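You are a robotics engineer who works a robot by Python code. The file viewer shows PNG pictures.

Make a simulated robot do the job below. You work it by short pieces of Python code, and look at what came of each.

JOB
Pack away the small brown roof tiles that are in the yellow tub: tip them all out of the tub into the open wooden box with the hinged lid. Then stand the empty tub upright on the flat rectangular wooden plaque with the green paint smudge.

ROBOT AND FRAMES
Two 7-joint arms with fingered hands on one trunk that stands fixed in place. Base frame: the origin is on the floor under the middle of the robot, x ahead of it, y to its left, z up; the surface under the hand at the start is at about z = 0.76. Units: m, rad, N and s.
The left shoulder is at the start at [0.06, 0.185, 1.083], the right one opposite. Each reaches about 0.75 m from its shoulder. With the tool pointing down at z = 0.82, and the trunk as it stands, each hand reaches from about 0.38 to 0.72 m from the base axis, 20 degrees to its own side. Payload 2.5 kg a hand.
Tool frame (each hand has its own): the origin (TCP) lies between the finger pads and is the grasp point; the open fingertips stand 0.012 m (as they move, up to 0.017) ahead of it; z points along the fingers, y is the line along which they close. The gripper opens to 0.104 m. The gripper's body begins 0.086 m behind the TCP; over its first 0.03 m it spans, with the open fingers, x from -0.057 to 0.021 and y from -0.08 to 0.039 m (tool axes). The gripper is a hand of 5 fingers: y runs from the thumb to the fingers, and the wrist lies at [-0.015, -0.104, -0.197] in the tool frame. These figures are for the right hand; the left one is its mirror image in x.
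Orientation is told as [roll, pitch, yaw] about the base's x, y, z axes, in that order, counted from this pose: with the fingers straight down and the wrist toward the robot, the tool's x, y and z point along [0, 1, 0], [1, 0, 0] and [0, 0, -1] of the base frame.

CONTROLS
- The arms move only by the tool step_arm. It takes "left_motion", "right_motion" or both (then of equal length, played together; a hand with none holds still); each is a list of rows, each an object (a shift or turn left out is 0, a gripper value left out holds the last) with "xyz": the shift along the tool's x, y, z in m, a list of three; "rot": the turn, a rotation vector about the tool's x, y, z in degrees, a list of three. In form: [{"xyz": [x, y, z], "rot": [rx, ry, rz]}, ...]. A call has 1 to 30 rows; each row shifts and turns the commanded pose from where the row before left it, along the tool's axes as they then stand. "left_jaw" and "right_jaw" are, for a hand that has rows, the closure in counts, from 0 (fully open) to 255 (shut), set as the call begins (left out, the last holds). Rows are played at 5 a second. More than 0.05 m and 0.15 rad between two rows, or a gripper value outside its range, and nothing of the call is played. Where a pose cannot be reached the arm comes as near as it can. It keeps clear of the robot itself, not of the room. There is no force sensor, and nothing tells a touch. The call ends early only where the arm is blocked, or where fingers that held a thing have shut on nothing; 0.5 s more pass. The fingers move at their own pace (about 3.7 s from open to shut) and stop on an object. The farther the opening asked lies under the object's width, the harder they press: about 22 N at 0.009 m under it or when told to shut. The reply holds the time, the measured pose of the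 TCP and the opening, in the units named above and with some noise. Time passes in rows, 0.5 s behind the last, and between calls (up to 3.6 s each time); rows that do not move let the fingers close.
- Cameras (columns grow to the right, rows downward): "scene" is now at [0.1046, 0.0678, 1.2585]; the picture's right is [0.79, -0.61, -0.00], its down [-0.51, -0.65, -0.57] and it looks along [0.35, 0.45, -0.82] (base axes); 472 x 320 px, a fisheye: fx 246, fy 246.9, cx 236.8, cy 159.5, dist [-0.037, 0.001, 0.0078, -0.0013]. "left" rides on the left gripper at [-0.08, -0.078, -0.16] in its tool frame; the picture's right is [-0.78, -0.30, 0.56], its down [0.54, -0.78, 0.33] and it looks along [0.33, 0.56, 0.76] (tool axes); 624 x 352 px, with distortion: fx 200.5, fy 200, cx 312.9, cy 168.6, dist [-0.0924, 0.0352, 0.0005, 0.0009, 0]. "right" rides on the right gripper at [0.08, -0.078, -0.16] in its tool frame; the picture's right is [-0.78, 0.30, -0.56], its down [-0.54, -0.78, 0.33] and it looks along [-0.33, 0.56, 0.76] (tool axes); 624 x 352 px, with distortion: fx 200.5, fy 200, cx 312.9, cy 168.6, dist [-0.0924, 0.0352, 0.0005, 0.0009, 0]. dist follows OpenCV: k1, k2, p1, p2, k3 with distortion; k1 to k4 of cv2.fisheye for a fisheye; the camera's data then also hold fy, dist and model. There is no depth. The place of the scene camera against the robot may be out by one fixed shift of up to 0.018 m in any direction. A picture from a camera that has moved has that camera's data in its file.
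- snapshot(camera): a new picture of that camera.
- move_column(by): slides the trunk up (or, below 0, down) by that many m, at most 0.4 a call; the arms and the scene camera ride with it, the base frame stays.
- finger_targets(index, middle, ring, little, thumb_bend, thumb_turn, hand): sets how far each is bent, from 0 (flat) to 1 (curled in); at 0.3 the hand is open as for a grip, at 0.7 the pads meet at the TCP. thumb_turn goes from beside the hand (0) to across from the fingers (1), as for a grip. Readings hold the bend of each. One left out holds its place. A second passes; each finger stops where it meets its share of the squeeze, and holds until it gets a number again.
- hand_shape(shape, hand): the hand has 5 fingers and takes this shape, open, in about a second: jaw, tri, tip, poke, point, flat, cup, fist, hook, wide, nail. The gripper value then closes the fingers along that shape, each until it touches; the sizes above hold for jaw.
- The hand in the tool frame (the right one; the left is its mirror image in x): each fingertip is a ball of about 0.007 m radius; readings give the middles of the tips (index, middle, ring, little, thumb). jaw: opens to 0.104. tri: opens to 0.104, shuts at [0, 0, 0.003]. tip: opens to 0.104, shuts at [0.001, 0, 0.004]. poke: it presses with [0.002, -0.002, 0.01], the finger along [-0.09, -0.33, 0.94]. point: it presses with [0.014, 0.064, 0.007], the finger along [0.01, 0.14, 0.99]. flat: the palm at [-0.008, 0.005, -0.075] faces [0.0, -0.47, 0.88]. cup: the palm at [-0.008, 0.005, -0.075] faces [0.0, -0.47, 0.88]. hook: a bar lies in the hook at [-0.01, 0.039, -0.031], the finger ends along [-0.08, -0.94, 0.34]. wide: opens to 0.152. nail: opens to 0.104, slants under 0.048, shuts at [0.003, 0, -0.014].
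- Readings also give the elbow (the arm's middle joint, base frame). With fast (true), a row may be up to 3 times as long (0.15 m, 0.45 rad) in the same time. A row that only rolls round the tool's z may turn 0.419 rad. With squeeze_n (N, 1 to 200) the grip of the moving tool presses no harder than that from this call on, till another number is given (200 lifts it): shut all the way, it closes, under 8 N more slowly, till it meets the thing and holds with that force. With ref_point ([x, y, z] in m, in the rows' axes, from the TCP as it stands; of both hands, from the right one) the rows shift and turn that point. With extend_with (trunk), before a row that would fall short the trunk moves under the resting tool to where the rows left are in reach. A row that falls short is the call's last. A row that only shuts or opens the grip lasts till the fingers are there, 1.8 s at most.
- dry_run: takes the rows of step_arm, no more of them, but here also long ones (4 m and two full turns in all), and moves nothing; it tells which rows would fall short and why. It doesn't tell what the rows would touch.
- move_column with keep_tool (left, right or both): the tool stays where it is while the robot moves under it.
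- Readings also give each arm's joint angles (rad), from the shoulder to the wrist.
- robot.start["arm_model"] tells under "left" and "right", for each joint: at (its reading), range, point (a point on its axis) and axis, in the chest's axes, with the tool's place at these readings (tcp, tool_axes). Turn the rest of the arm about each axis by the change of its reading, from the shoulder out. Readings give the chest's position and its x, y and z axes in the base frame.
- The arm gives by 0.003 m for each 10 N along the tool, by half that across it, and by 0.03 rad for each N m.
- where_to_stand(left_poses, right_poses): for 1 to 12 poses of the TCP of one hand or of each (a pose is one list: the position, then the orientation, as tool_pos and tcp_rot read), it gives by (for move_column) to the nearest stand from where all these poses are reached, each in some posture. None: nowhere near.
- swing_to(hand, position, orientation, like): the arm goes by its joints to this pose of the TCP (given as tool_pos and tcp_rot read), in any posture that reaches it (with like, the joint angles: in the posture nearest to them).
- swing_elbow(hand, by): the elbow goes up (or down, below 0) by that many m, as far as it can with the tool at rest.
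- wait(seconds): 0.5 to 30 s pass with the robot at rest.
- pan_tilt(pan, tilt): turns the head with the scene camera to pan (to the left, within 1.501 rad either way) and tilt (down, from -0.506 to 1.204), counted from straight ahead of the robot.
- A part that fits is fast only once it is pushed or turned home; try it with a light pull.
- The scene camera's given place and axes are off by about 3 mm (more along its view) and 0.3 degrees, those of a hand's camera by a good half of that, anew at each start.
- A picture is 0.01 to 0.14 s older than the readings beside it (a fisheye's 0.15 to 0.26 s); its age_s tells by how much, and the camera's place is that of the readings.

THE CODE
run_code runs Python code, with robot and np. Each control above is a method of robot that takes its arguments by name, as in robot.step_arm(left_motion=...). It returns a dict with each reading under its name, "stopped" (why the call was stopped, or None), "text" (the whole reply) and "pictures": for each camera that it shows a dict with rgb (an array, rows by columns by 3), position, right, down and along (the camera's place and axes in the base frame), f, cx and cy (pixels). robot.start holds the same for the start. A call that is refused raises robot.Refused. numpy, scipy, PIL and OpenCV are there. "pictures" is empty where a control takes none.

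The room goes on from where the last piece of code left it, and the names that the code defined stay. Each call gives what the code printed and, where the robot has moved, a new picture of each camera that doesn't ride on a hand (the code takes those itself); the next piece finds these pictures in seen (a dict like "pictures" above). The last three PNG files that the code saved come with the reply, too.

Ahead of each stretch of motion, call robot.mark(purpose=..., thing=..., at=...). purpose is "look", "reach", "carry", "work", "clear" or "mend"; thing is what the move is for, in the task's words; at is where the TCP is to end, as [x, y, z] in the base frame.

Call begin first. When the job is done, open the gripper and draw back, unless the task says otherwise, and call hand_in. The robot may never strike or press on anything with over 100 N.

Request:
begin()

```text
The code runs in /workdir/runs/start0.
time: 0.0
left_tool_pos: [0.3427, 0.3735, 1.0611]
left_tcp_rot: [-0.002, 0.001, 0.0]
left_width: 0.1035
left_shape: jaw
left_bend: [0.3, 0.3, 0.3, 0.3, 0.3, 0.97]
left_fingertips: [[-0.0066, 0.0569, 0.0025], [0.0109, 0.0593, 0.0041], [0.0284, 0.0597, 0.0005], [0.0426, 0.0571, -0.0189], [0.0003, -0.0589, 0.0017]]
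left_joint angles: [0.003, 1.482, 0.841, 1.988, 1.583, -1.777, 0.356]
left_elbow: [0.0724, 0.4572, 1.0751]
right_tool_pos: [0.5402, 0.0451, 1.0804]
right_tcp_rot: [0.0, 0.003, -0.002]
right_width: 0.1036
right_shape: jaw
right_bend: [0.3, 0.3, 0.3, 0.3, 0.3, 0.97]
right_fingertips: [[0.0053, 0.0585, 0.0028], [-0.0104, 0.0586, 0.0039], [-0.0281, 0.059, -0.0007], [-0.0436, 0.0568, -0.0192], [0.0, -0.0595, 0.0014]]
right_joint angles: [1.983, 0.052, -1.442, 1.084, -1.833, 1.56, -2.122]
right_elbow: [0.307, -0.1811, 1.1929]
trunk travel left (down, up): [-0.638, 0.212]
chest position: [0.0032, 0.0035, 1.0837]
chest axes: [[1.0, 0.0, -0.0033], [0.0, 1.0, -0.0023], [0.0033, 0.0023, 1.0]]
head pan, tilt: [0.911, 0.963]
at 0 s; pictures: scene
```

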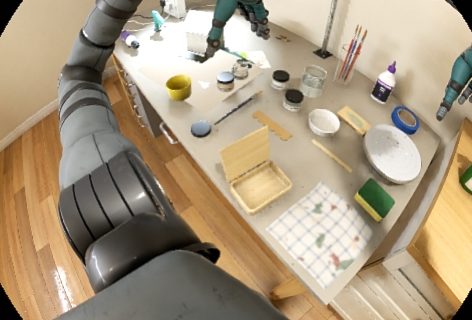

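```python
import cv2, json
from PIL import Image
print(robot.start.keys())
print(robot.start["arm_model"])
def save(p,name,s=3,crop=None):
    im=p['rgb'] if isinstance(p,dict) else p
    if crop: im=im[crop[1]:crop[3],crop[0]:crop[2]]
    Image.fromarray(cv2.resize(np.ascontiguousarray(im),None,fx=s,fy=s,interpolation=cv2.INTER_CUBIC)).save(name)
P={}
for c in ['scene','left','right']:
    r=robot.snapshot(camera=c)
    P[c+'0']=r['pictures'][c]
    print({k:v for k,v in r['pictures'][c].items() if k!='rgb'})
    save(r['pictures'][c],c+'0.png',3 if c=='scene' else 2.5)
```

```text
dict_keys(['stopped', 'text', 'time', 'left_tool_pos', 'left_tcp_rot', 'left_width', 'left_shape', 'left_bend', 'left_fingertips', 'left_joint angles', 'left_elbow', 'right_tool_pos', 'right_tcp_rot', 'right_width', 'right_shape', 'right_bend', 'right_fingertips', 'right_joint angles', 'right_elbow', 'trunk travel left (down, up)', 'chest position', 'chest axes', 'head pan, tilt', 'pictures', 'arm_model'])
{'left': {'at': [0.00297, 1.48126, 0.84073, 1.9881, 1.58319, -1.77692, 0.3564], 'range': [[-1.15192, 2.96706], [-0.40143, 2.56563], [-2.56563, 2.56563], [0.03491, 2.51327], [-2.86234, 2.86234], [-2.00713, 2.00713], [-3.00197, 3.00197]], 'point': [[0.0564, 0.1224, 0.0004], [0.0564, 0.1826, 0.0006], [0.0565, 0.2632, -0.0065], [0.0698, 0.4528, -0.008], [0.1246, 0.4435, 0.055], [0.2295, 0.3838, 0.1795], [0.2629, 0.3839, 0.1357]], 'axis': [[0.0, -1.0, -0.0023], [1.0, 0.0, 0.0063], [-0.0006, -0.9962, 0.0871], [0.7493, -0.0581, -0.6596], [-0.6051, 0.3444, -0.7178], [-0.2781, -0.9362, -0.2147], [-0.6064, -0.0022, 0.7952]], 'slides': [False, False, False, False, False, False, False], 'tcp': [0.3351, 0.3693, -0.0172], 'tool_axes': [[0.0008, 1.0, 0.0034], [1.0, -0.0008, 0.0057], [0.0057, 0.0034, -1.0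]]}, 'right': {'at': [1.98339, 0.05201, -1.44217, 1.0835, -1.83207, 1.56102, -2.12232], 'range': [[-1.15192, 2.96706], [-0.40143, 2.56563], [-2.56563, 2.56563], [0.03491, 2.51327], [-2.86234, 2.86234], [-2.00713, 2.00713], [-3.00197, 3.00197]], 'point': [[0.0564, -0.1272, -0.0001], [0.0564, -0.1874, -0.0003], [0.1304, -0.1917, 0.0324], [0.303, -0.1819, 0.1114], [0.3537, -0.1228, 0.1428], [0.4272, 0.0246, 0.1971], [0.4605, 0.0248, 0.1533]], 'axis': [[0.0, -1.0, -0.0023], [0.404, 0.0021, -0.9147], [0.9135, -0.0529, 0.4034], [-0.4068, -0.1302, 0.9042], [0.4236, 0.8501, 0.313], [-0.6768, 0.5267, -0.5143], [0.6062, 0.0023, -0.7953]], 'slides': [False, False, False, False, False, False, False], 'tcp': [0.5327, 0.0403, 0.0004], 'tool_axes': [[0.0011, 1.0, 0.0038], [1.0, -0.0012, 0.0054], [0.0054, 0.0038, -1.0]]}}
{'position': array([0.1046, 0.0678, 1.2585]), 'right': array([ 0.7899, -0.6133, -0.0012]), 'down': array([-0.5053, -0.6497, -0.5679]), 'along': array([ 0.3475,  0.4492, -0.8231]), 'f': 246.0, 'cx': 236.8, 'cy': 159.5, 'fy': 246.9, 'dist': array([-0.037 ,  0.001 ,  0.0078, -0.0013]), 'model': 'fisheye', 'age_s': 0.175}
{'position': array([0.264 , 0.2951, 1.2214]), 'right': array([-0.2977, -0.7765, -0.5554]), 'down': array([-0.7768,  0.5352, -0.3319]), 'along': array([ 0.5551,  0.3326, -0.7624]), 'f': 200.5, 'cx': 312.9, 'cy': 168.6, 'fy': 200.0, 'dist': array([-0.0924,  0.0352,  0.0005,  0.0009,  0.    ]), 'model': 'radial', 'age_s': 0.101}
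{'position': array([0.4615, 0.1247, 1.2404]), 'right': array([ 0.2975, -0.7765,  0.5556]), 'down': array([-0.7773, -0.5349, -0.3312]), 'along': array([ 0.5543, -0.3333, -0.7626]), 'f': 200.5, 'cx': 312.9, 'cy': 168.6, 'fy': 200.0, 'dist': array([-0.0924,  0.0352,  0.0005,  0.0009,  0.    ]), 'model': 'radial', 'age_s': 0.099}
at 0 s; pictures: scene0.png, left0.png, right0.png
```

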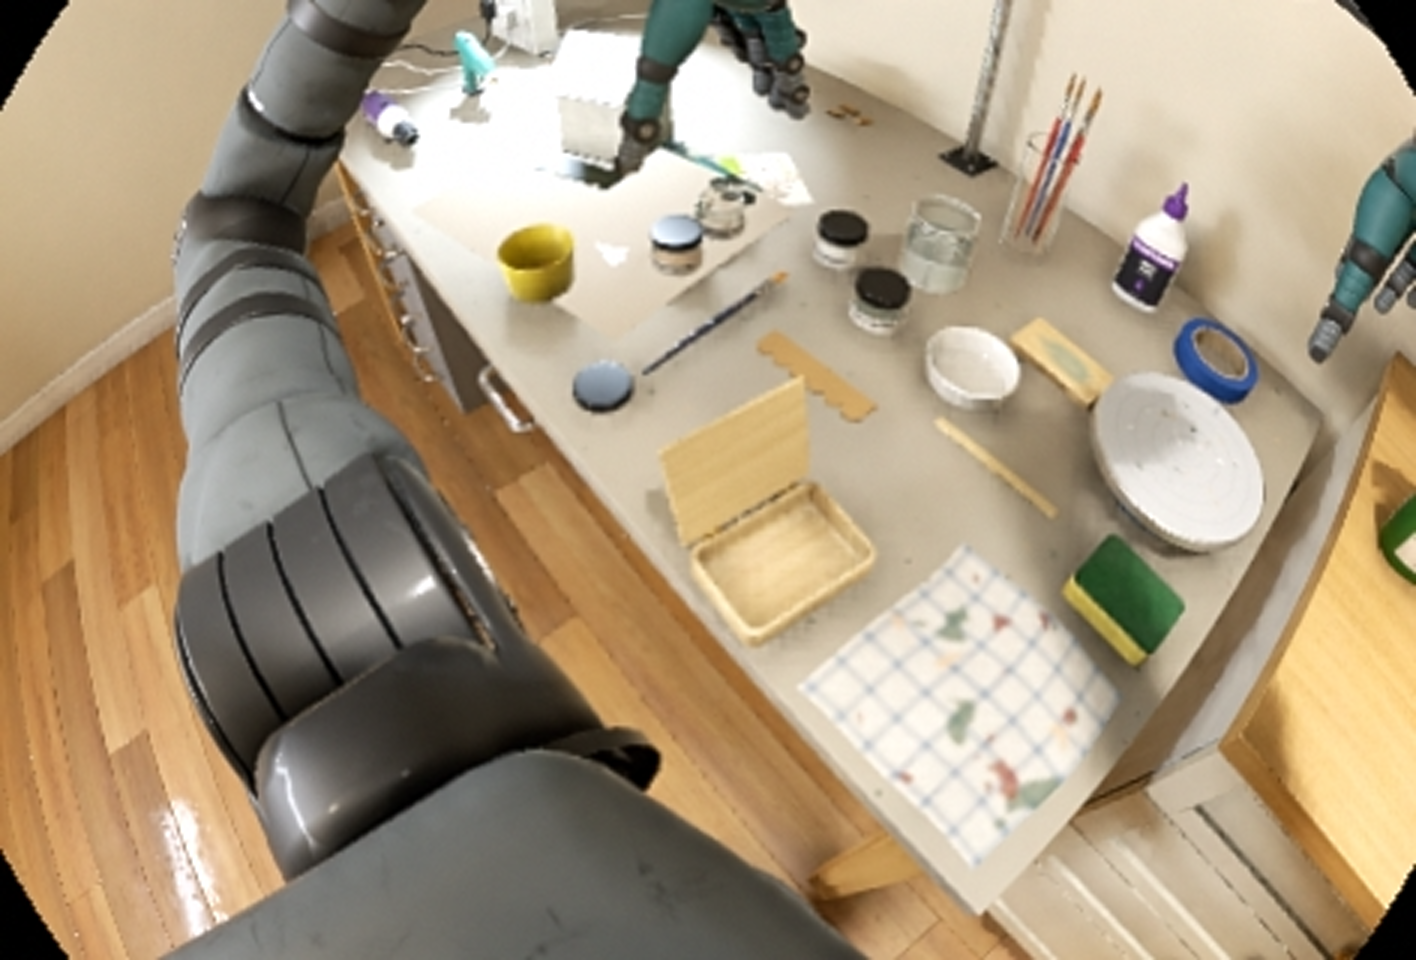

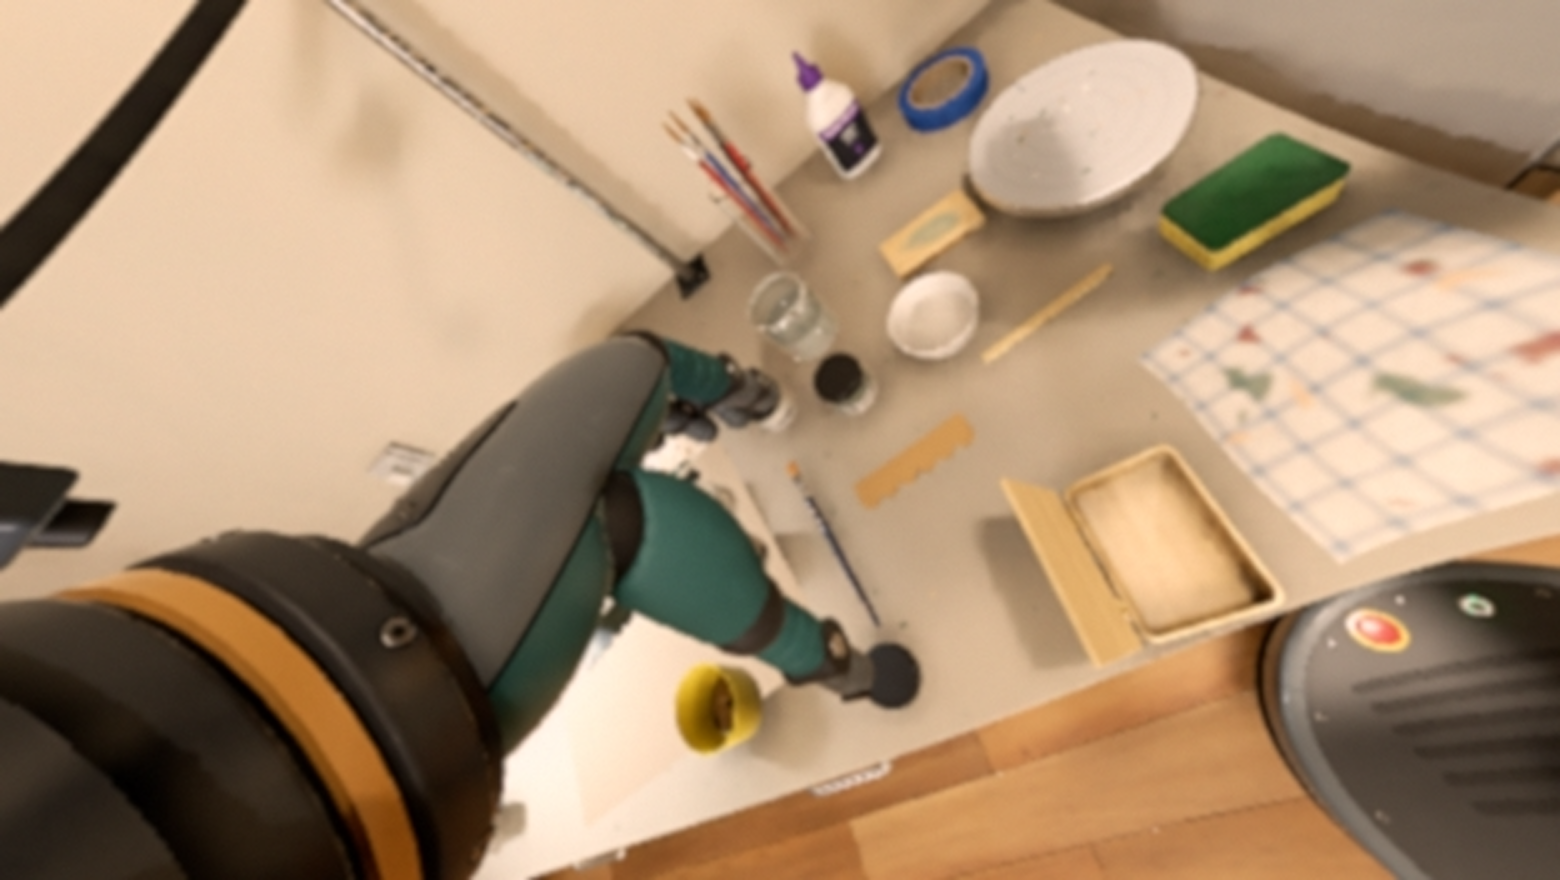

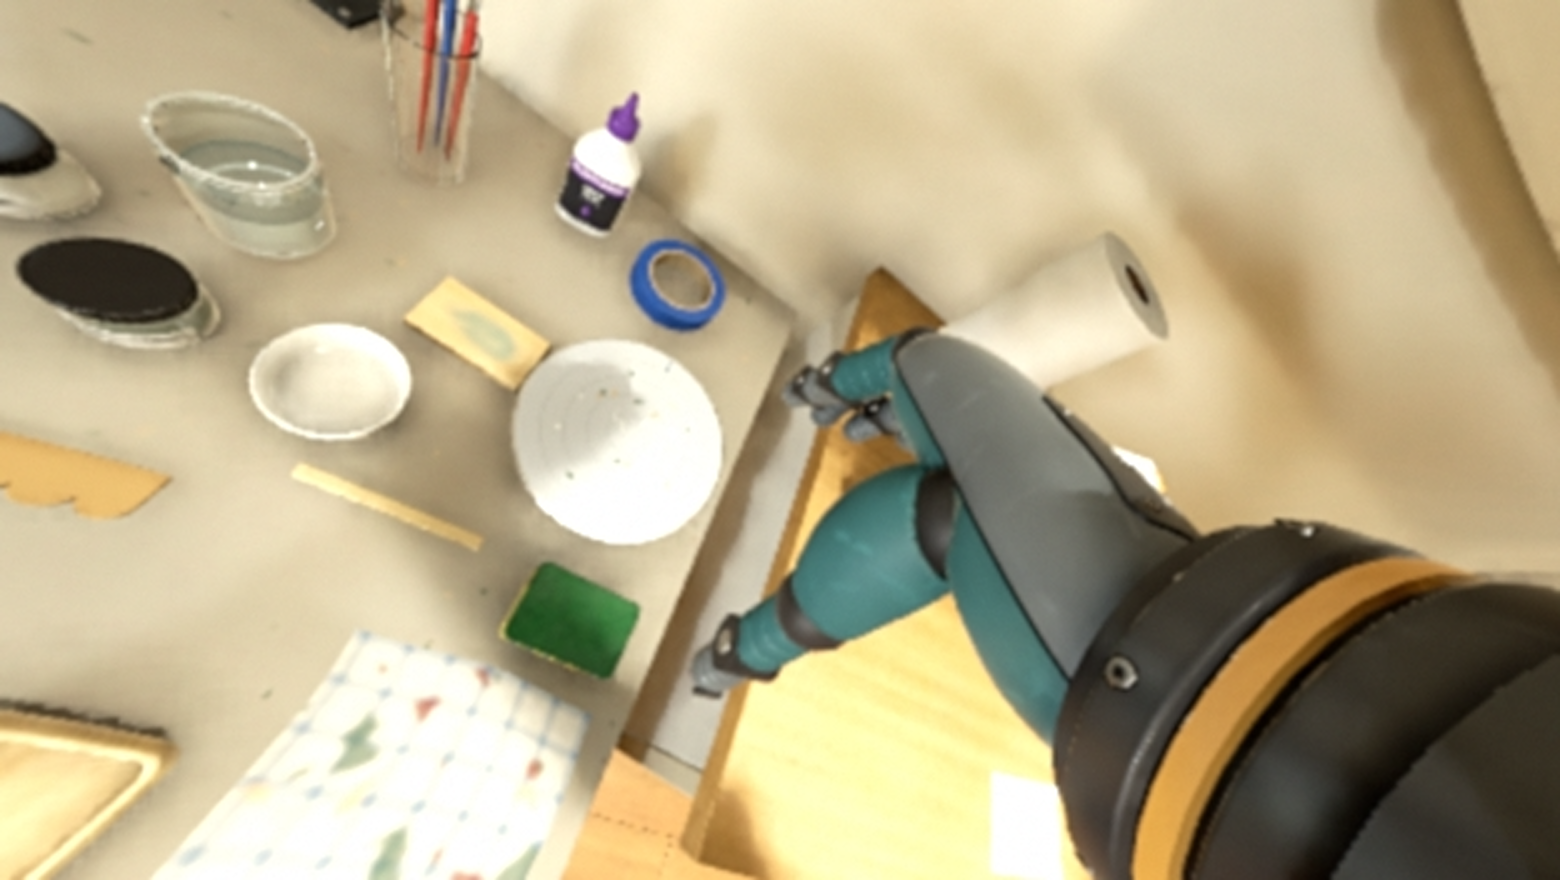

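```python
from scipy.spatial.transform import Rotation as Rot, Slerp
from scipy.optimize import least_squares
def KK(p): return np.array([[p['f'],0,p['cx']],[0,p.get('fy',p['f']),p['cy']],[0,0,1.]])
def RC(p): return np.stack([p['right'],p['down'],p['along']],1)
def ray(p,u,v):
    pt=np.array([[[u,v]]],float)
    if p['model']=='fisheye': n=cv2.fisheye.undistortPoints(pt,KK(p),np.array(p['dist']).reshape(4,1))[0,0]
    else: n=cv2.undistortPointsIter(pt,KK(p),np.array(p['dist']),None,None,(3,100,1e-9))[0,0] if hasattr(cv2,'undistortPointsIter') else cv2.undistortPoints(pt,KK(p),np.array(p['dist']))[0,0]
    d=RC(p)@np.array([n[0],n[1],1.]); return d/np.linalg.norm(d)
def proj(p,X):
    X=np.atleast_2d(np.array(X,float)); c=(X-p['position'])@RC(p)
    if p['model']=='fisheye':
        r=np.hypot(c[:,0],c[:,1])+1e-12; th=np.arctan2(r,c[:,2]); k=p['dist']
        td=th*(1+k[0]*th**2+k[1]*th**4+k[2]*th**6+k[3]*th**8)
        x=c[:,0]/r*td; y=c[:,1]/r*td
    else:
        a=c[:,0]/c[:,2]; b=c[:,1]/c[:,2]; r2=a*a+b*b; k1,k2,p1,p2,k3=p['dist']
        g=1+k1*r2+k2*r2**2+k3*r2**3
        x=a*g+2*p1*a*b+p2*(r2+2*a*a); y=b*g+p1*(r2+2*b*b)+2*p2*a*b
    return np.stack([p['f']*x+p['cx'],p['fy']*y+p['cy']],1)
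def onz(p,u,v,z):
    d=ray(p,u,v); return p['position']+d*(z-p['position'][2])/d[2]
def tri(obs):
    A=np.zeros((3,3)); b=np.zeros(3)
    for p,u,v in obs:
        d=ray(p,u,v); M=np.eye(3)-np.outer(d,d); A+=M; b+=M@p['position']
    X=np.linalg.solve(A,b)
    return X.round(4),[ (proj(p,X)[0]-[u,v]).round(1) for p,u,v in obs]
def avg(c,n=8):
    ps=[robot.snapshot(camera=c)['pictures'][c] for i in range(n)]
    p=dict(ps[-1]); p['rgb']=np.mean([q['rgb'].astype(float) for q in ps],0).round().astype(np.uint8); return p
def zoom(p,name,crop,s=10,pts=None,grid=10):
    im=cv2.resize(np.ascontiguousarray(p['rgb'][crop[1]:crop[3],crop[0]:crop[2]]),None,fx=s,fy=s,interpolation=cv2.INTER_CUBIC)
    for u in range(crop[0],crop[2]):
        if u%grid==0:
            x=int((u-crop[0]+.5)*s); cv2.line(im,(x,0),(x,10),(255,0,0),1); cv2.putText(im,str(u),(x-12,24),0,.45,(255,0,0),1)
            for v in range(crop[1],crop[3]):
                if v%grid==0: cv2.circle(im,(x,int((v-crop[1]+.5)*s)),1,(255,0,0),-1)
    for v in range(crop[1],crop[3]):
        if v%grid==0:
            y=int((v-crop[1]+.5)*s); cv2.line(im,(0,y),(10,y),(255,0,0),1); cv2.putText(im,str(v),(12,y+4),0,.45,(255,0,0),1)
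    if pts is not None:
        for q in proj(p,pts):
            if np.all(np.abs(q)<3000): cv2.circle(im,(int((q[0]-crop[0]+.5)*s),int((q[1]-crop[1]+.5)*s)),2,(0,0,255),-1)
    if name: Image.fromarray(im).save(name)
    return im
def ortho(p,z,x0,x1,y0,y1,res=0.0005,name=None):
    xs=np.arange(x1,x0,-res); ys=np.arange(y1,y0,-res)
    Y,X=np.meshgrid(ys,xs); uv=proj(p,np.stack([X.ravel(),Y.ravel(),np.full(X.size,z)],1)).astype(np.float32)
    im=cv2.remap(p['rgb'],uv[:,0].reshape(X.shape),uv[:,1].reshape(X.shape),cv2.INTER_CUBIC)
    for x in np.arange(np.ceil(x0*20)/20,x1,.05):
        r=int((x1-x)/res); cv2.putText(im,'%.2f'%x,(2,r),0,.45,(255,0,0),1)
        for y in np.arange(np.ceil(y0*20)/20,y1,.05):
            c=int((y1-y)/res); cv2.drawMarker(im,(c,r),(255,0,0),0,7)
    for y in np.arange(np.ceil(y0*20)/20,y1,.05):
        cv2.putText(im,'%.2f'%y,(int((y1-y)/res)-15,14),0,.45,(255,0,0),1)
    if name: Image.fromarray(im).save(name)
    return im
S0=avg('scene');L0=avg('left');R0=avg('right')
ortho(S0,0.76,0.1,0.85,-0.1,1.0,0.0008,'a.png')
ortho(L0,0.76,0.1,0.85,-0.1,1.0,0.0008,'b.png')
ortho(R0,0.76,0.1,0.85,-0.1,1.0,0.0008,'c.png')
```

```text
at 0 s; pictures: a.png, b.png, c.png
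```

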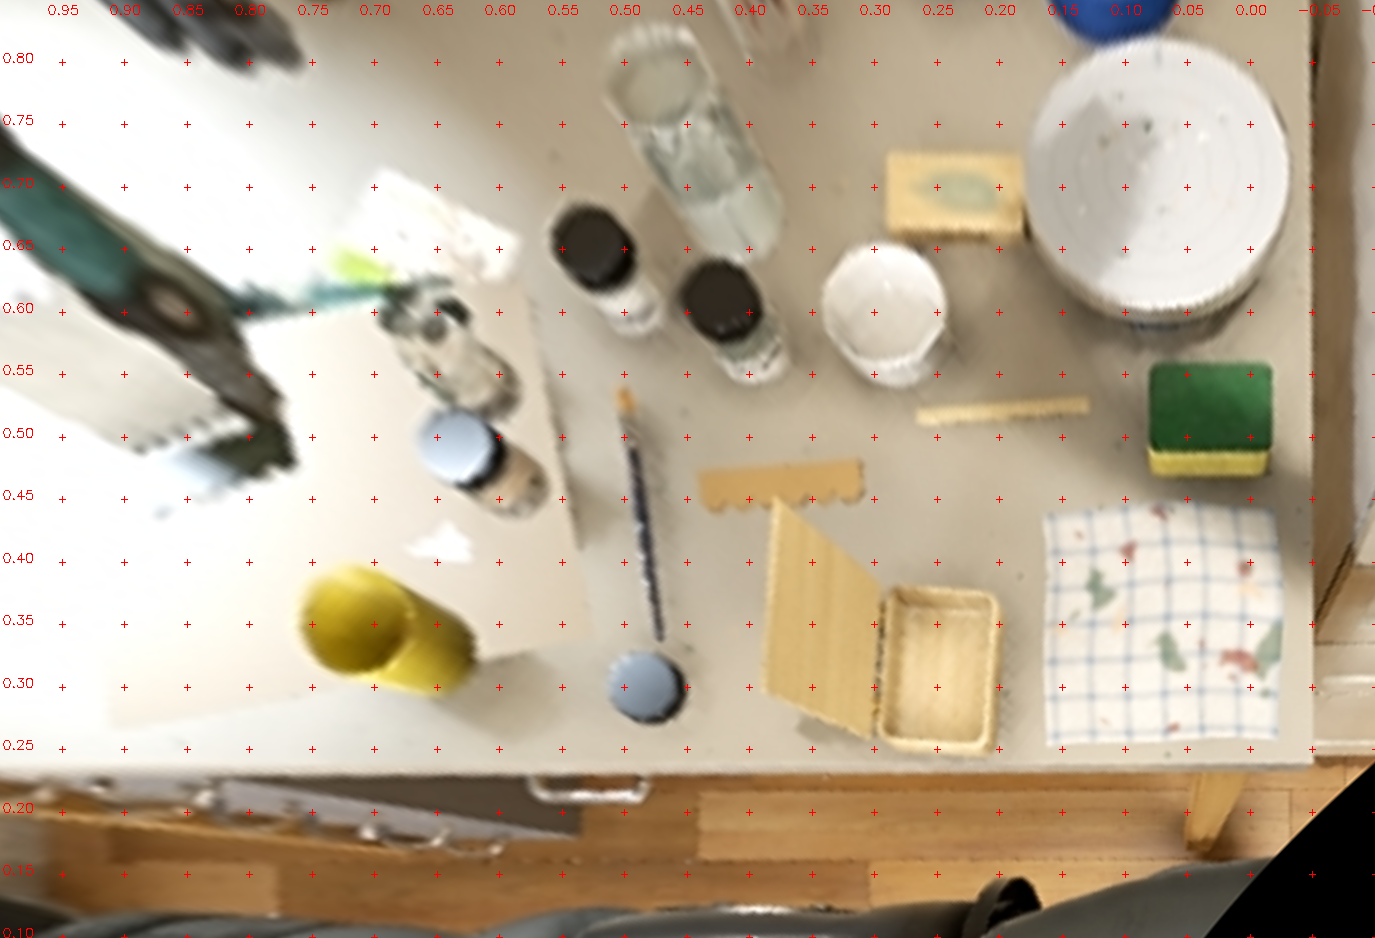

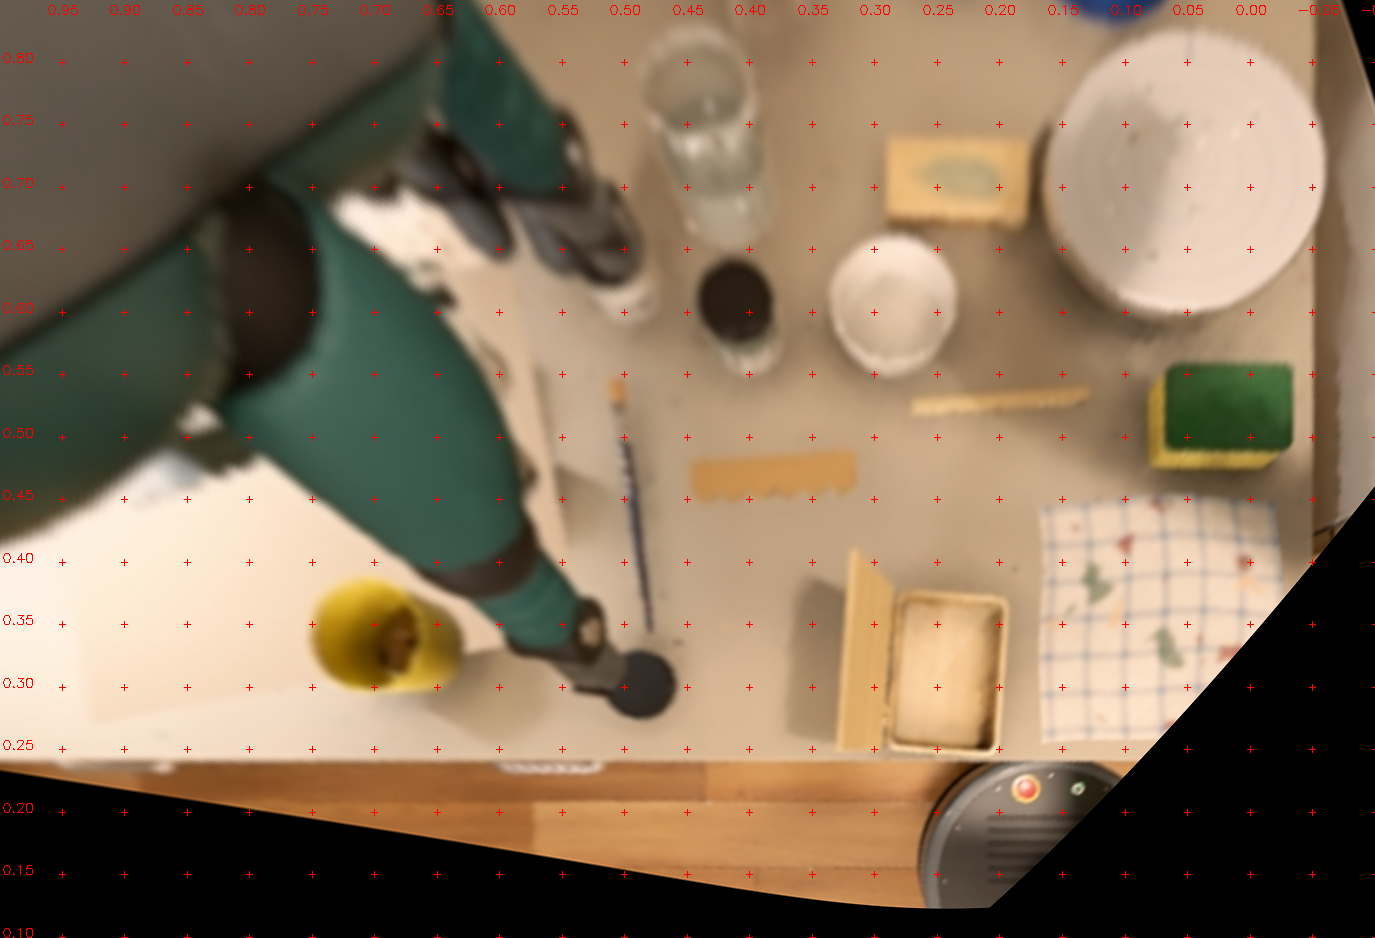

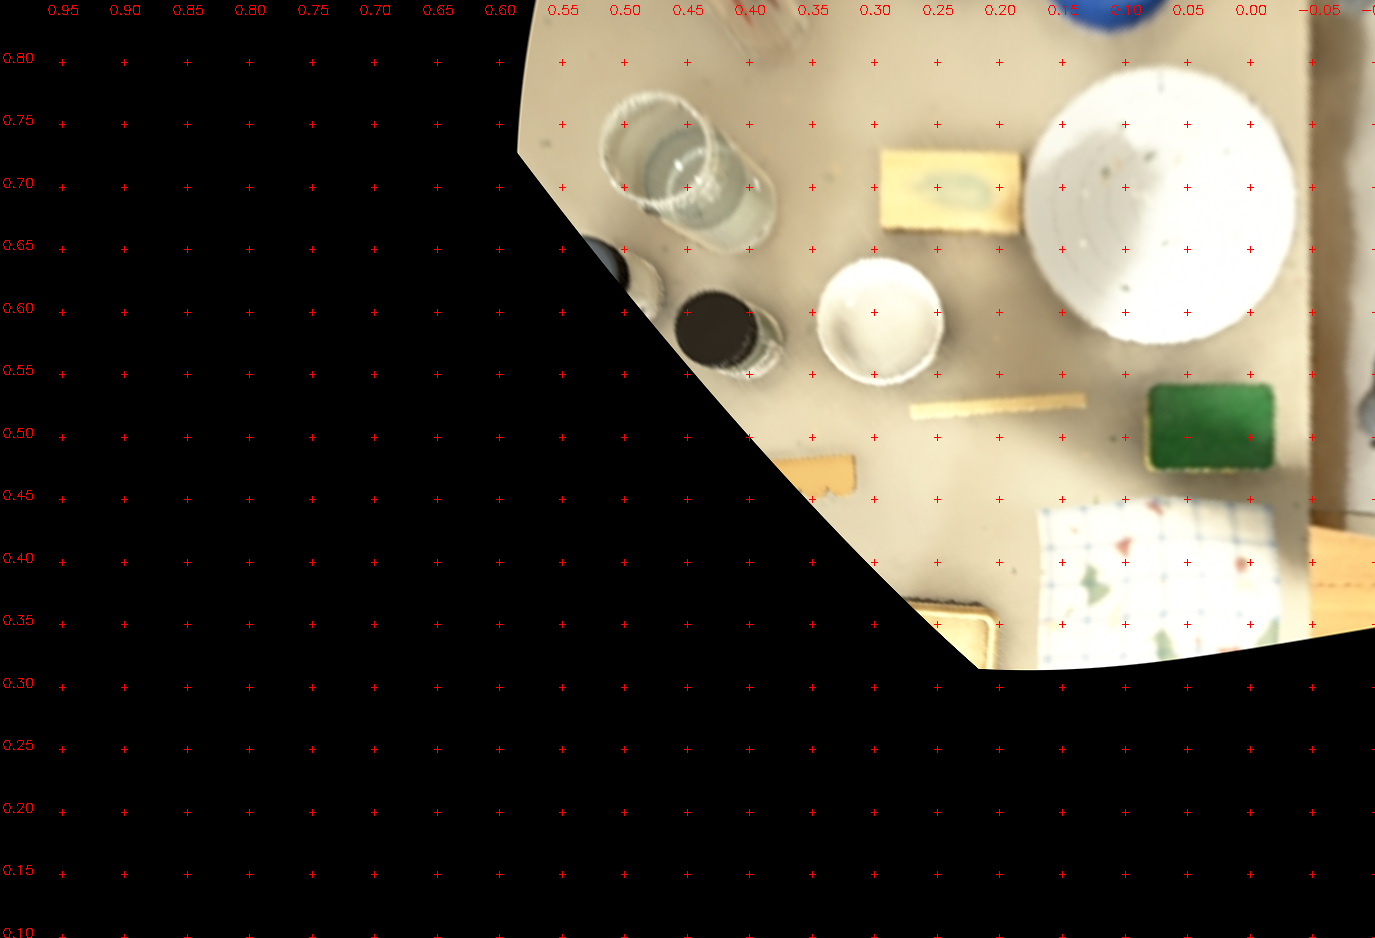

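```python
a=zoom(S0,None,(155,65,205,110),16,grid=5); b=zoom(L0,None,(262,260,312,305),16,grid=5)
Image.fromarray(np.hstack([a,b])).save('a.png')
zoom(S0,'b.png',(205,115,305,225),9)
zoom(L0,'c.png',(390,170,525,275),9)
```

```text
at 0 s; pictures: a.png, b.png, c.png
```

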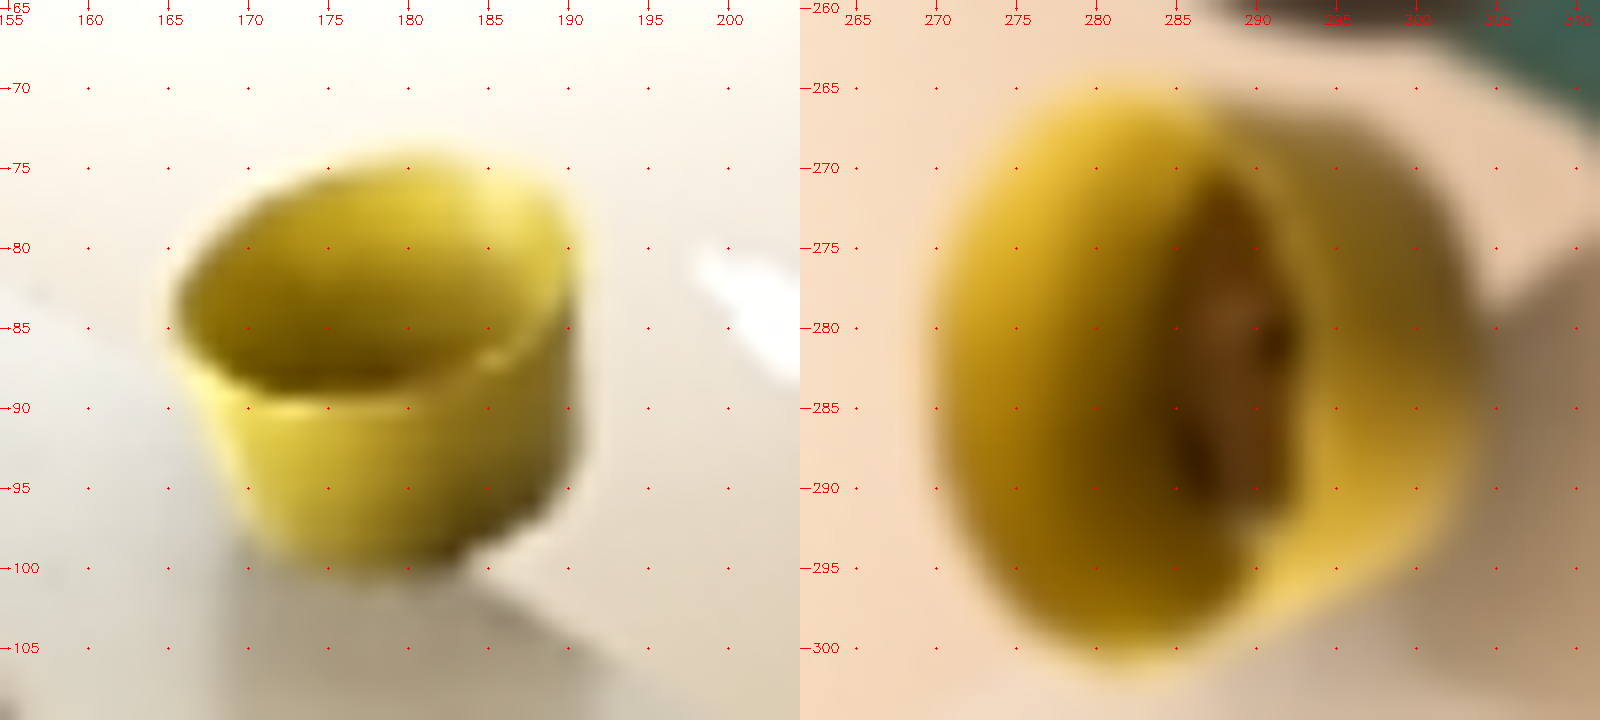

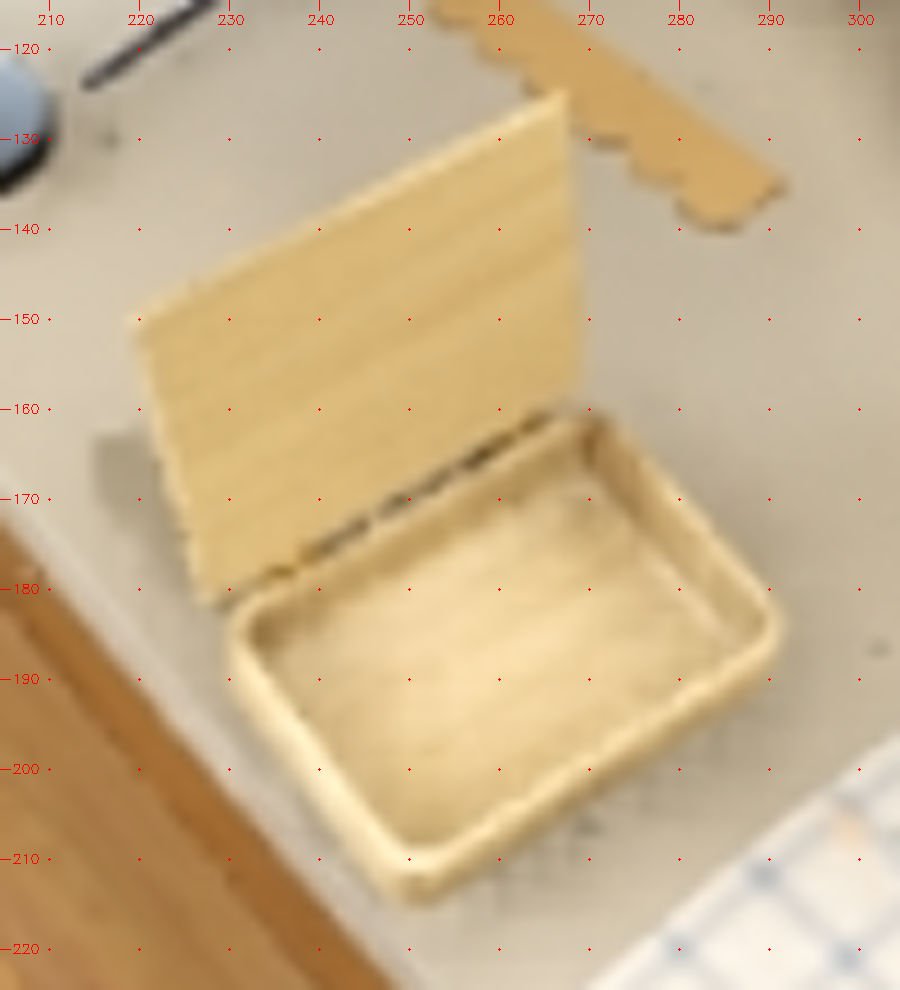

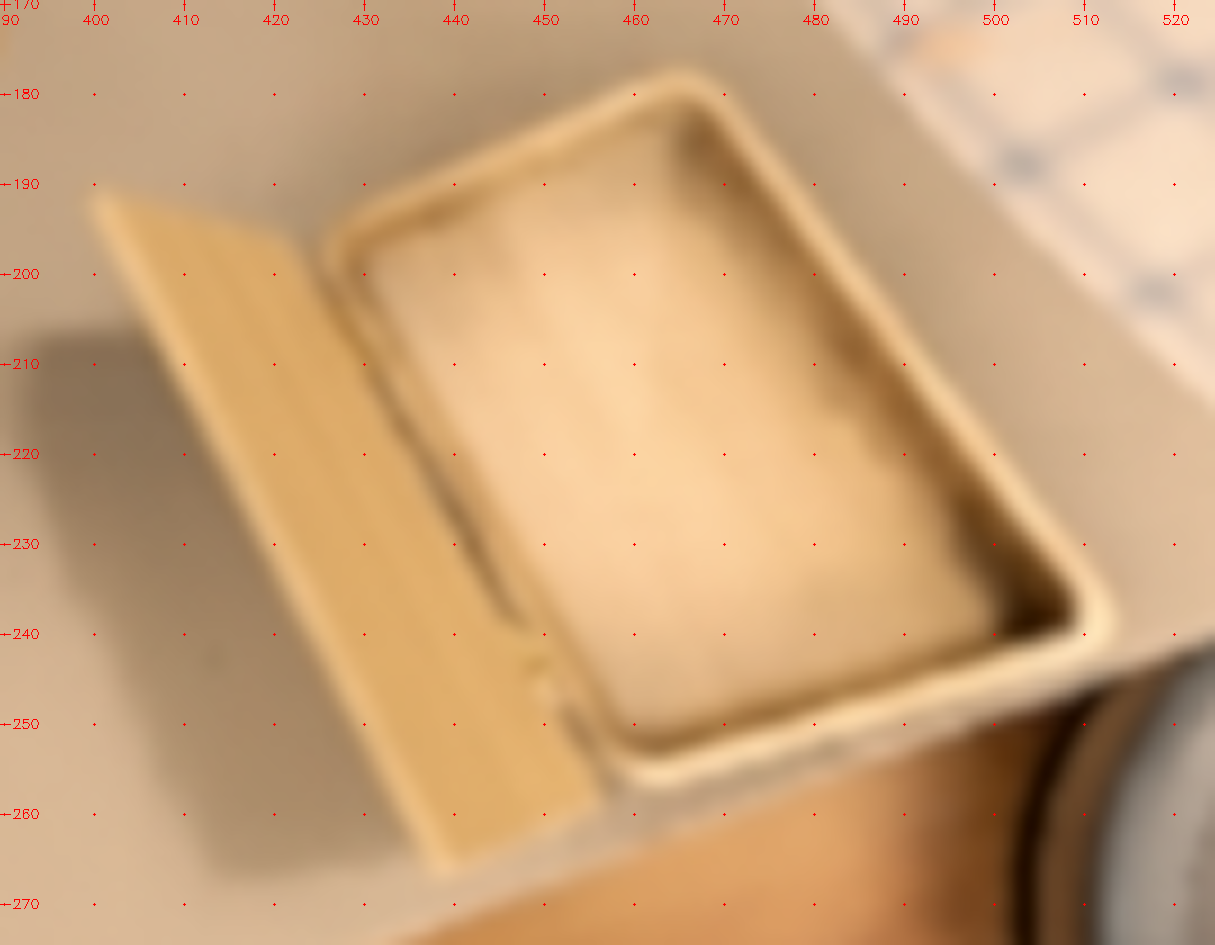

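```python
def oraw(p,z,x0,x1,y0,y1,res=0.0005):
    xs=np.arange(x1,x0,-res); ys=np.arange(y1,y0,-res)
    Y,X=np.meshgrid(ys,xs); uv=proj(p,np.stack([X.ravel(),Y.ravel(),np.full(X.size,z)],1)).astype(np.float32)
    return cv2.remap(p['rgb'],uv[:,0].reshape(X.shape),uv[:,1].reshape(X.shape),cv2.INTER_CUBIC)
def feat(im):
    g=cv2.cvtColor(im,cv2.COLOR_RGB2LAB).astype(np.float32)
    return cv2.GaussianBlur(g,(0,0),3)-cv2.GaussianBlur(g,(0,0),15)
def match(pa,pb,x,y,h=0.02,z=0.76,m=0.015):
    A=feat(oraw(pa,z,x-h-m,x+h+m,y-h-m,y+h+m)); B=feat(oraw(pb,z,x-h-m,x+h+m,y-h-m,y+h+m))
    k=int(round(m/0.0005)); r=cv2.matchTemplate(B,A[k:-k,k:-k],cv2.TM_CCOEFF_NORMED)
    i,j=np.unravel_index(r.argmax(),r.shape)
    return x-(i-k)*.0005,y-(j-k)*.0005,r.max()
F=[(0.522,0.265),(0.53,0.135),(0.47,0.32),(0.47,0.44),(0.415,0.10),(0.385,0.125),(0.40,0.005),(0.33,0.065),(0.537,0.505),(0.345,0.478),(0.44,0.16),(0.27,0.15)]
obs=[]
for x,y in F:
    s=match(L0,S0,x,y); r=match(L0,R0,x,y)
    print((x,y),'S',np.round([s[0]-x,s[1]-y,s[2]],4),'R',np.round([r[0]-x,r[1]-y,r[2]],4))
    ul=proj(L0,[x,y,.76])[0]; us=proj(S0,[s[0],s[1],.76])[0]; ur=proj(R0,[r[0],r[1],.76])[0]
    if r[2]>.6 and y<0.33 and x>.37: print('   LR',tri([(L0,*ul),(R0,*ur)]))
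    obs.append((ul,us if s[2]>.6 else None,ur if (r[2]>.6 and y<.33 and x>.37) else None))
```

```text
(0.522, 0.265) S [-0.008  -0.0035  0.962 ] R [-0.003   0.002   0.9105]
   LR (array([0.5183, 0.2653, 0.7665]), [array([ 0.1, -0. ]), array([-0.1, -0.1])])
(0.53, 0.135) S [-0.0075 -0.003   0.8079] R [-0.004   0.0025  0.8168]
   LR (array([0.5251, 0.1376, 0.7682]), [array([ 0.2, -0. ]), array([-0.1, -0.2])])
(0.47, 0.32) S [-0.0085 -0.0065  0.7281] R [-0.0025 -0.001   0.7234]
   LR (array([0.4681, 0.319 , 0.7625]), [array([0.5, 0.1]), array([-0.4, -0.7])])
(0.47, 0.44) S [-0.007  -0.007   0.9247] R [0.015 0.015 0.   ]
(0.415, 0.1) S [-0.0055 -0.0025  0.9935] R [-0.0015  0.0015  0.8817]
   LR (array([0.4138, 0.1017, 0.7639]), [array([-0.1, -0. ]), array([-0.,  0.])])
(0.385, 0.125) S [-0.005  -0.003   0.9951] R [-0.0015  0.001   0.8985]
   LR (array([0.3841, 0.1261, 0.7633]), [array([ 0.1, -0. ]), array([-0. , -0.1])])
(0.4, 0.005) S [-4.500e-03 -5.000e-04  9.874e-01] R [-0.001   0.002   0.9076]
   LR (array([0.3992, 0.0076, 0.7637]), [array([-0.4,  0. ]), array([0.1, 0.2])])
(0.33, 0.065) S [-0.0035 -0.002   0.9962] R [0.0145 0.0045 0.3382]
(0.537, 0.505) S [-0.009  -0.0065  0.8979] R [0.015 0.015 0.   ]
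(0.345, 0.478) S [-0.003  -0.0075  0.7848] R [0.015 0.015 0.   ]
(0.44, 0.16) S [-0.006  -0.003   0.9825] R [-0.0015  0.0015  0.8219]
   LR (array([0.4386, 0.1612, 0.7639]), [array([-0.1, -0. ]), array([-0.,  0.])])
(0.27, 0.15) S [-0.0025 -0.0035  0.8988] R [0.015 0.015 0.   ]
at 0 s; pictures: none, as the robot has not moved
```

```python
ZT=0.762
def adj(p,d):
    q=dict(p); q['position']=p['position']+d[:3]
    Rm=Rot.from_rotvec(d[3:6])
    for k in ['right','down','along']: q[k]=Rm.apply(p[k])
    return q
def res(v):
    S=adj(S0,v[:6]);L=adj(L0,v[6:12]);R=adj(R0,v[12:18]); z=v[18]; out=[]
    for i,(ul,us,ur) in enumerate(obs):
        X=np.r_[v[19+2*i:21+2*i],z+0.001]
        out+=list((proj(L,X)[0]-ul)/.3)
        if us is not None: out+=list((proj(S,X)[0]-us)/.3)
        if ur is not None: out+=list((proj(R,X)[0]-ur)/.3)
    out+=list(v[:3]/.01)+list(v[3:6]/.005)+list(v[6:9]/.0018)+list(v[9:12]/.003)+list(v[12:15]/.0018)+list(v[15:18]/.003)+[(z-.76)/.004]
    return np.array(out)
v0=np.r_[np.zeros(18),.76,np.array(F).ravel()]
so=least_squares(res,v0); print(so.x[:19].round(4),so.cost)
dS=so.x[:6]; S1=adj(S0,dS); L1=adj(L0,so.x[6:12]); R1=adj(R0,so.x[12:18])
print('lid far top',tri([(S1,267,125),(L1,399.7,190.3)]))
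print('lid near top',tri([(S1,219,150),(L1,438,267.5)]))
print('lid near bottom',tri([(S1,227.5,181.5),(L1,457,258.5)]))
print('lid far bottom',tri([(S1,269.5,158),(L1,422,196)]))
for n,a,b in [('NL',(230.8,184.5),(460.5,255.5)),('NR',(250.3,210.5),(511.3,239)),('FR',(290.7,183.5),(466,178.3)),('FL',(270.5,160.5),(426.5,196.5))]:
    print(n,tri([(S1,*a),(L1,*b)]))
ortho(S1,0.785,0.22,0.42,0.15,0.35,0.00025,'a.png')
ortho(L1,0.785,0.22,0.42,0.15,0.35,0.00025,'b.png')
Image.fromarray(np.hstack([ortho(p,0.77,0.5,0.8,0.1,0.4,0.0005) for p in (S1,L1,R1)])).save('c.png')
```

```text
[-3.000e-04  5.000e-03  5.000e-03 -1.300e-03 -2.300e-03 -1.600e-03
  1.000e-04  0.000e+00 -1.600e-03  5.000e-04  2.000e-03  1.500e-03
 -1.000e-04 -2.000e-04  1.400e-03  8.000e-04  1.000e-04 -7.000e-04
  7.603e-01] 11.427091866820676
lid far top (array([0.3732, 0.3119, 0.88  ]), [array([ 0.2, -0. ]), array([-0. ,  0.2])])
lid near top (array([0.2533, 0.3216, 0.8792]), [array([-0.6, -0. ]), array([ 0.1, -0.8])])
lid near bottom (array([0.2518, 0.2948, 0.7939]), [array([-0.2,  0. ]), array([ 0. , -0.2])])
lid far bottom (array([0.3701, 0.286 , 0.7898]), [array([ 0.3, -0. ]), array([-0. ,  0.3])])
NL (array([0.2543, 0.2871, 0.7886]), [array([-0.4,  0. ]), array([ 0. , -0.6])])
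NR (array([0.2495, 0.2123, 0.7884]), [array([-0., -0.]), array([ 0., -0.])])
FR (array([0.3608, 0.2046, 0.7909]), [array([ 0.1, -0. ]), array([0. , 0.1])])
FL (array([0.3657, 0.2791, 0.791 ]), [array([-0.1,  0. ]), array([-0. , -0.2])])
at 0 s; pictures: a.png, b.png, c.png
```

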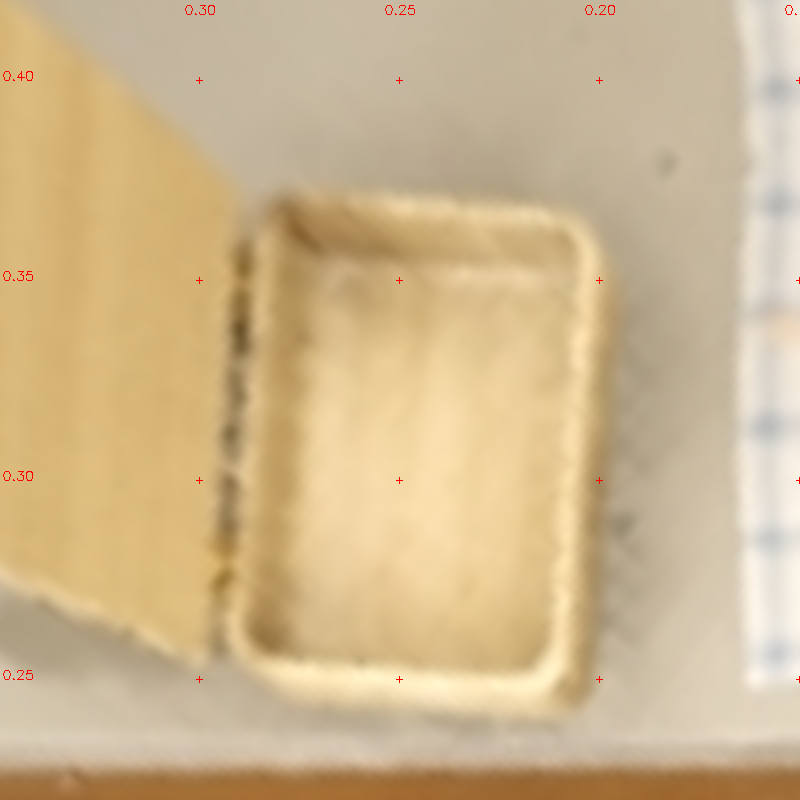

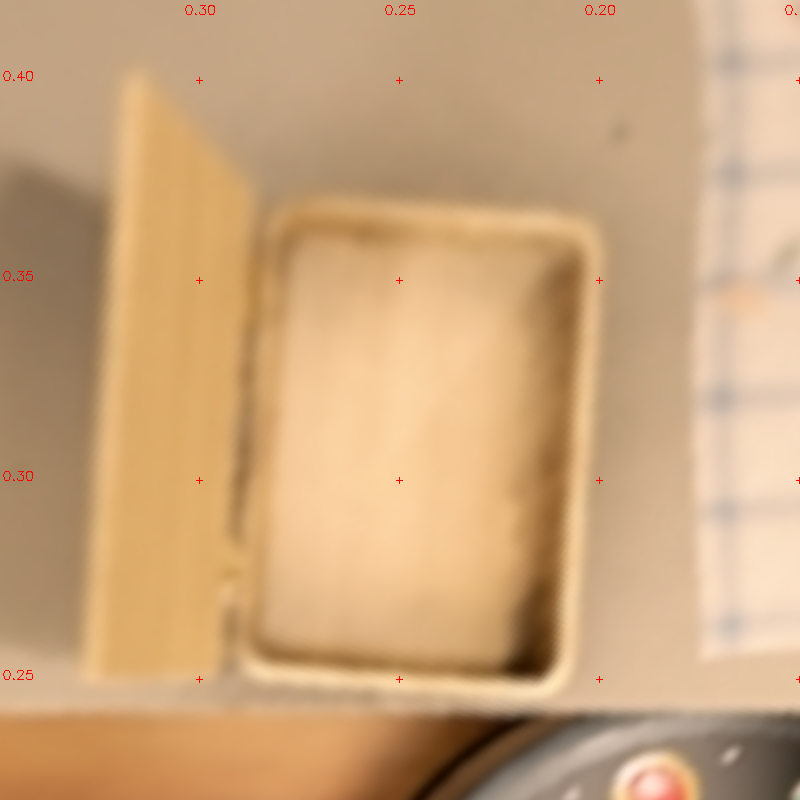

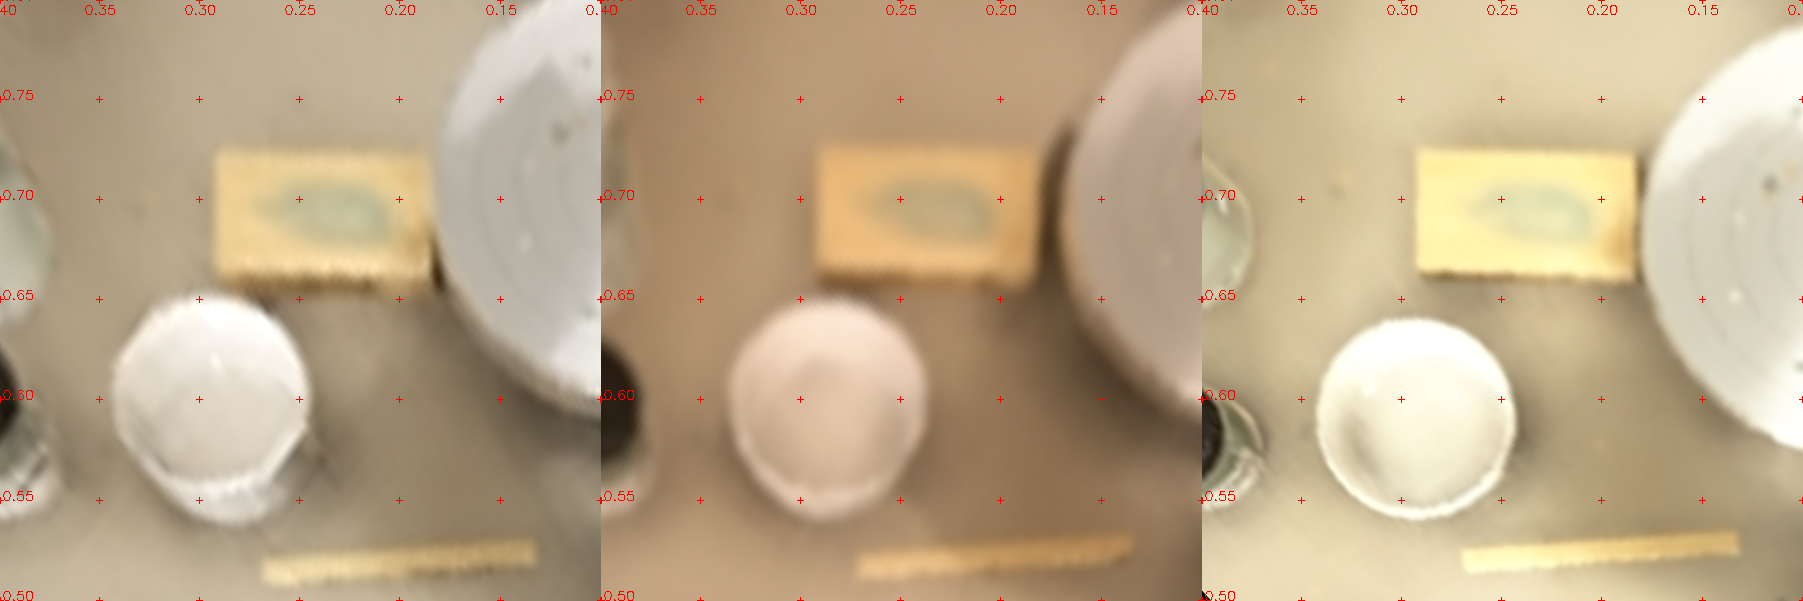

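```python
ZT=0.7605
th=np.linspace(0,2*np.pi,720)
def circ(x,y,z,r,t=th): return np.stack([x+r*np.cos(t),y+r*np.sin(t),z+0*t],1)
def dcur(p,C,pts):
    uv=proj(p,C); return [np.min(np.linalg.norm(uv-q,axis=1)) for q in np.array(pts,float)]
rimS=[(164.8,83.5),(168,78.5),(173,75.3),(180,73.7),(187,74.8),(191,79.5),(188,86),(182,89.3),(174,90.3),(168,88.8)]
rimL=[(269.7,282),(271,274),(275,267.3),(282,264.7),(288,267),(293,274),(294.7,283),(293,293),(288,299.5),(282,301.2),(276,299),(271.5,292)]
botS=[(170.5,98),(174,100.5),(179,101),(184,99.7),(188.5,97.3),(191,92.5)]
botL=[(297,266.8),(301.5,271.5),(304,279),(304,286),(301.5,293),(298,295.8)]
def r_(v):
    x,y,h,rt,rb=v
    return dcur(S1,circ(x,y,ZT+h,rt),rimS)+dcur(L1,circ(x,y,ZT+h,rt),rimL)+dcur(S1,circ(x,y,ZT+.002,rb),botS)+dcur(L1,circ(x,y,ZT+.002,rb),botL)
so=least_squares(r_,[.33,.66,.05,.039,.035],diff_step=1e-3); print(so.x.round(4),np.round(so.fun,1))
x,y,h,rt,rb=so.x
pts=np.vstack([circ(x,y,ZT+h,rt,th[::15]),circ(x,y,ZT+.002,rb,th[::15])])
a=zoom(S1,None,(155,65,205,110),16,pts,grid=5); b=zoom(L1,None,(262,260,312,305),16,pts,grid=5)
Image.fromarray(np.hstack([a,b])).save('a.png')
zoom(S1,'b.png',(110,0,300,145),7)
zoom(S1,'c.png',(265,10,450,200),6)
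```

```text
[0.3323 0.6609 0.0489 0.0411 0.0361] [0.4 0.4 0.6 0.6 0.5 0.1 0.3 0.3 0.1 0.  0.3 0.1 0.2 0.1 0.1 0.  0.  0.1
 0.2 0.5 0.3 0.5 0.1 0.3 0.4 0.2 0.3 0.2 0.1 0.5 0.6 0.3 0.4 0.4]
at 0 s; pictures: a.png, b.png, c.png
```

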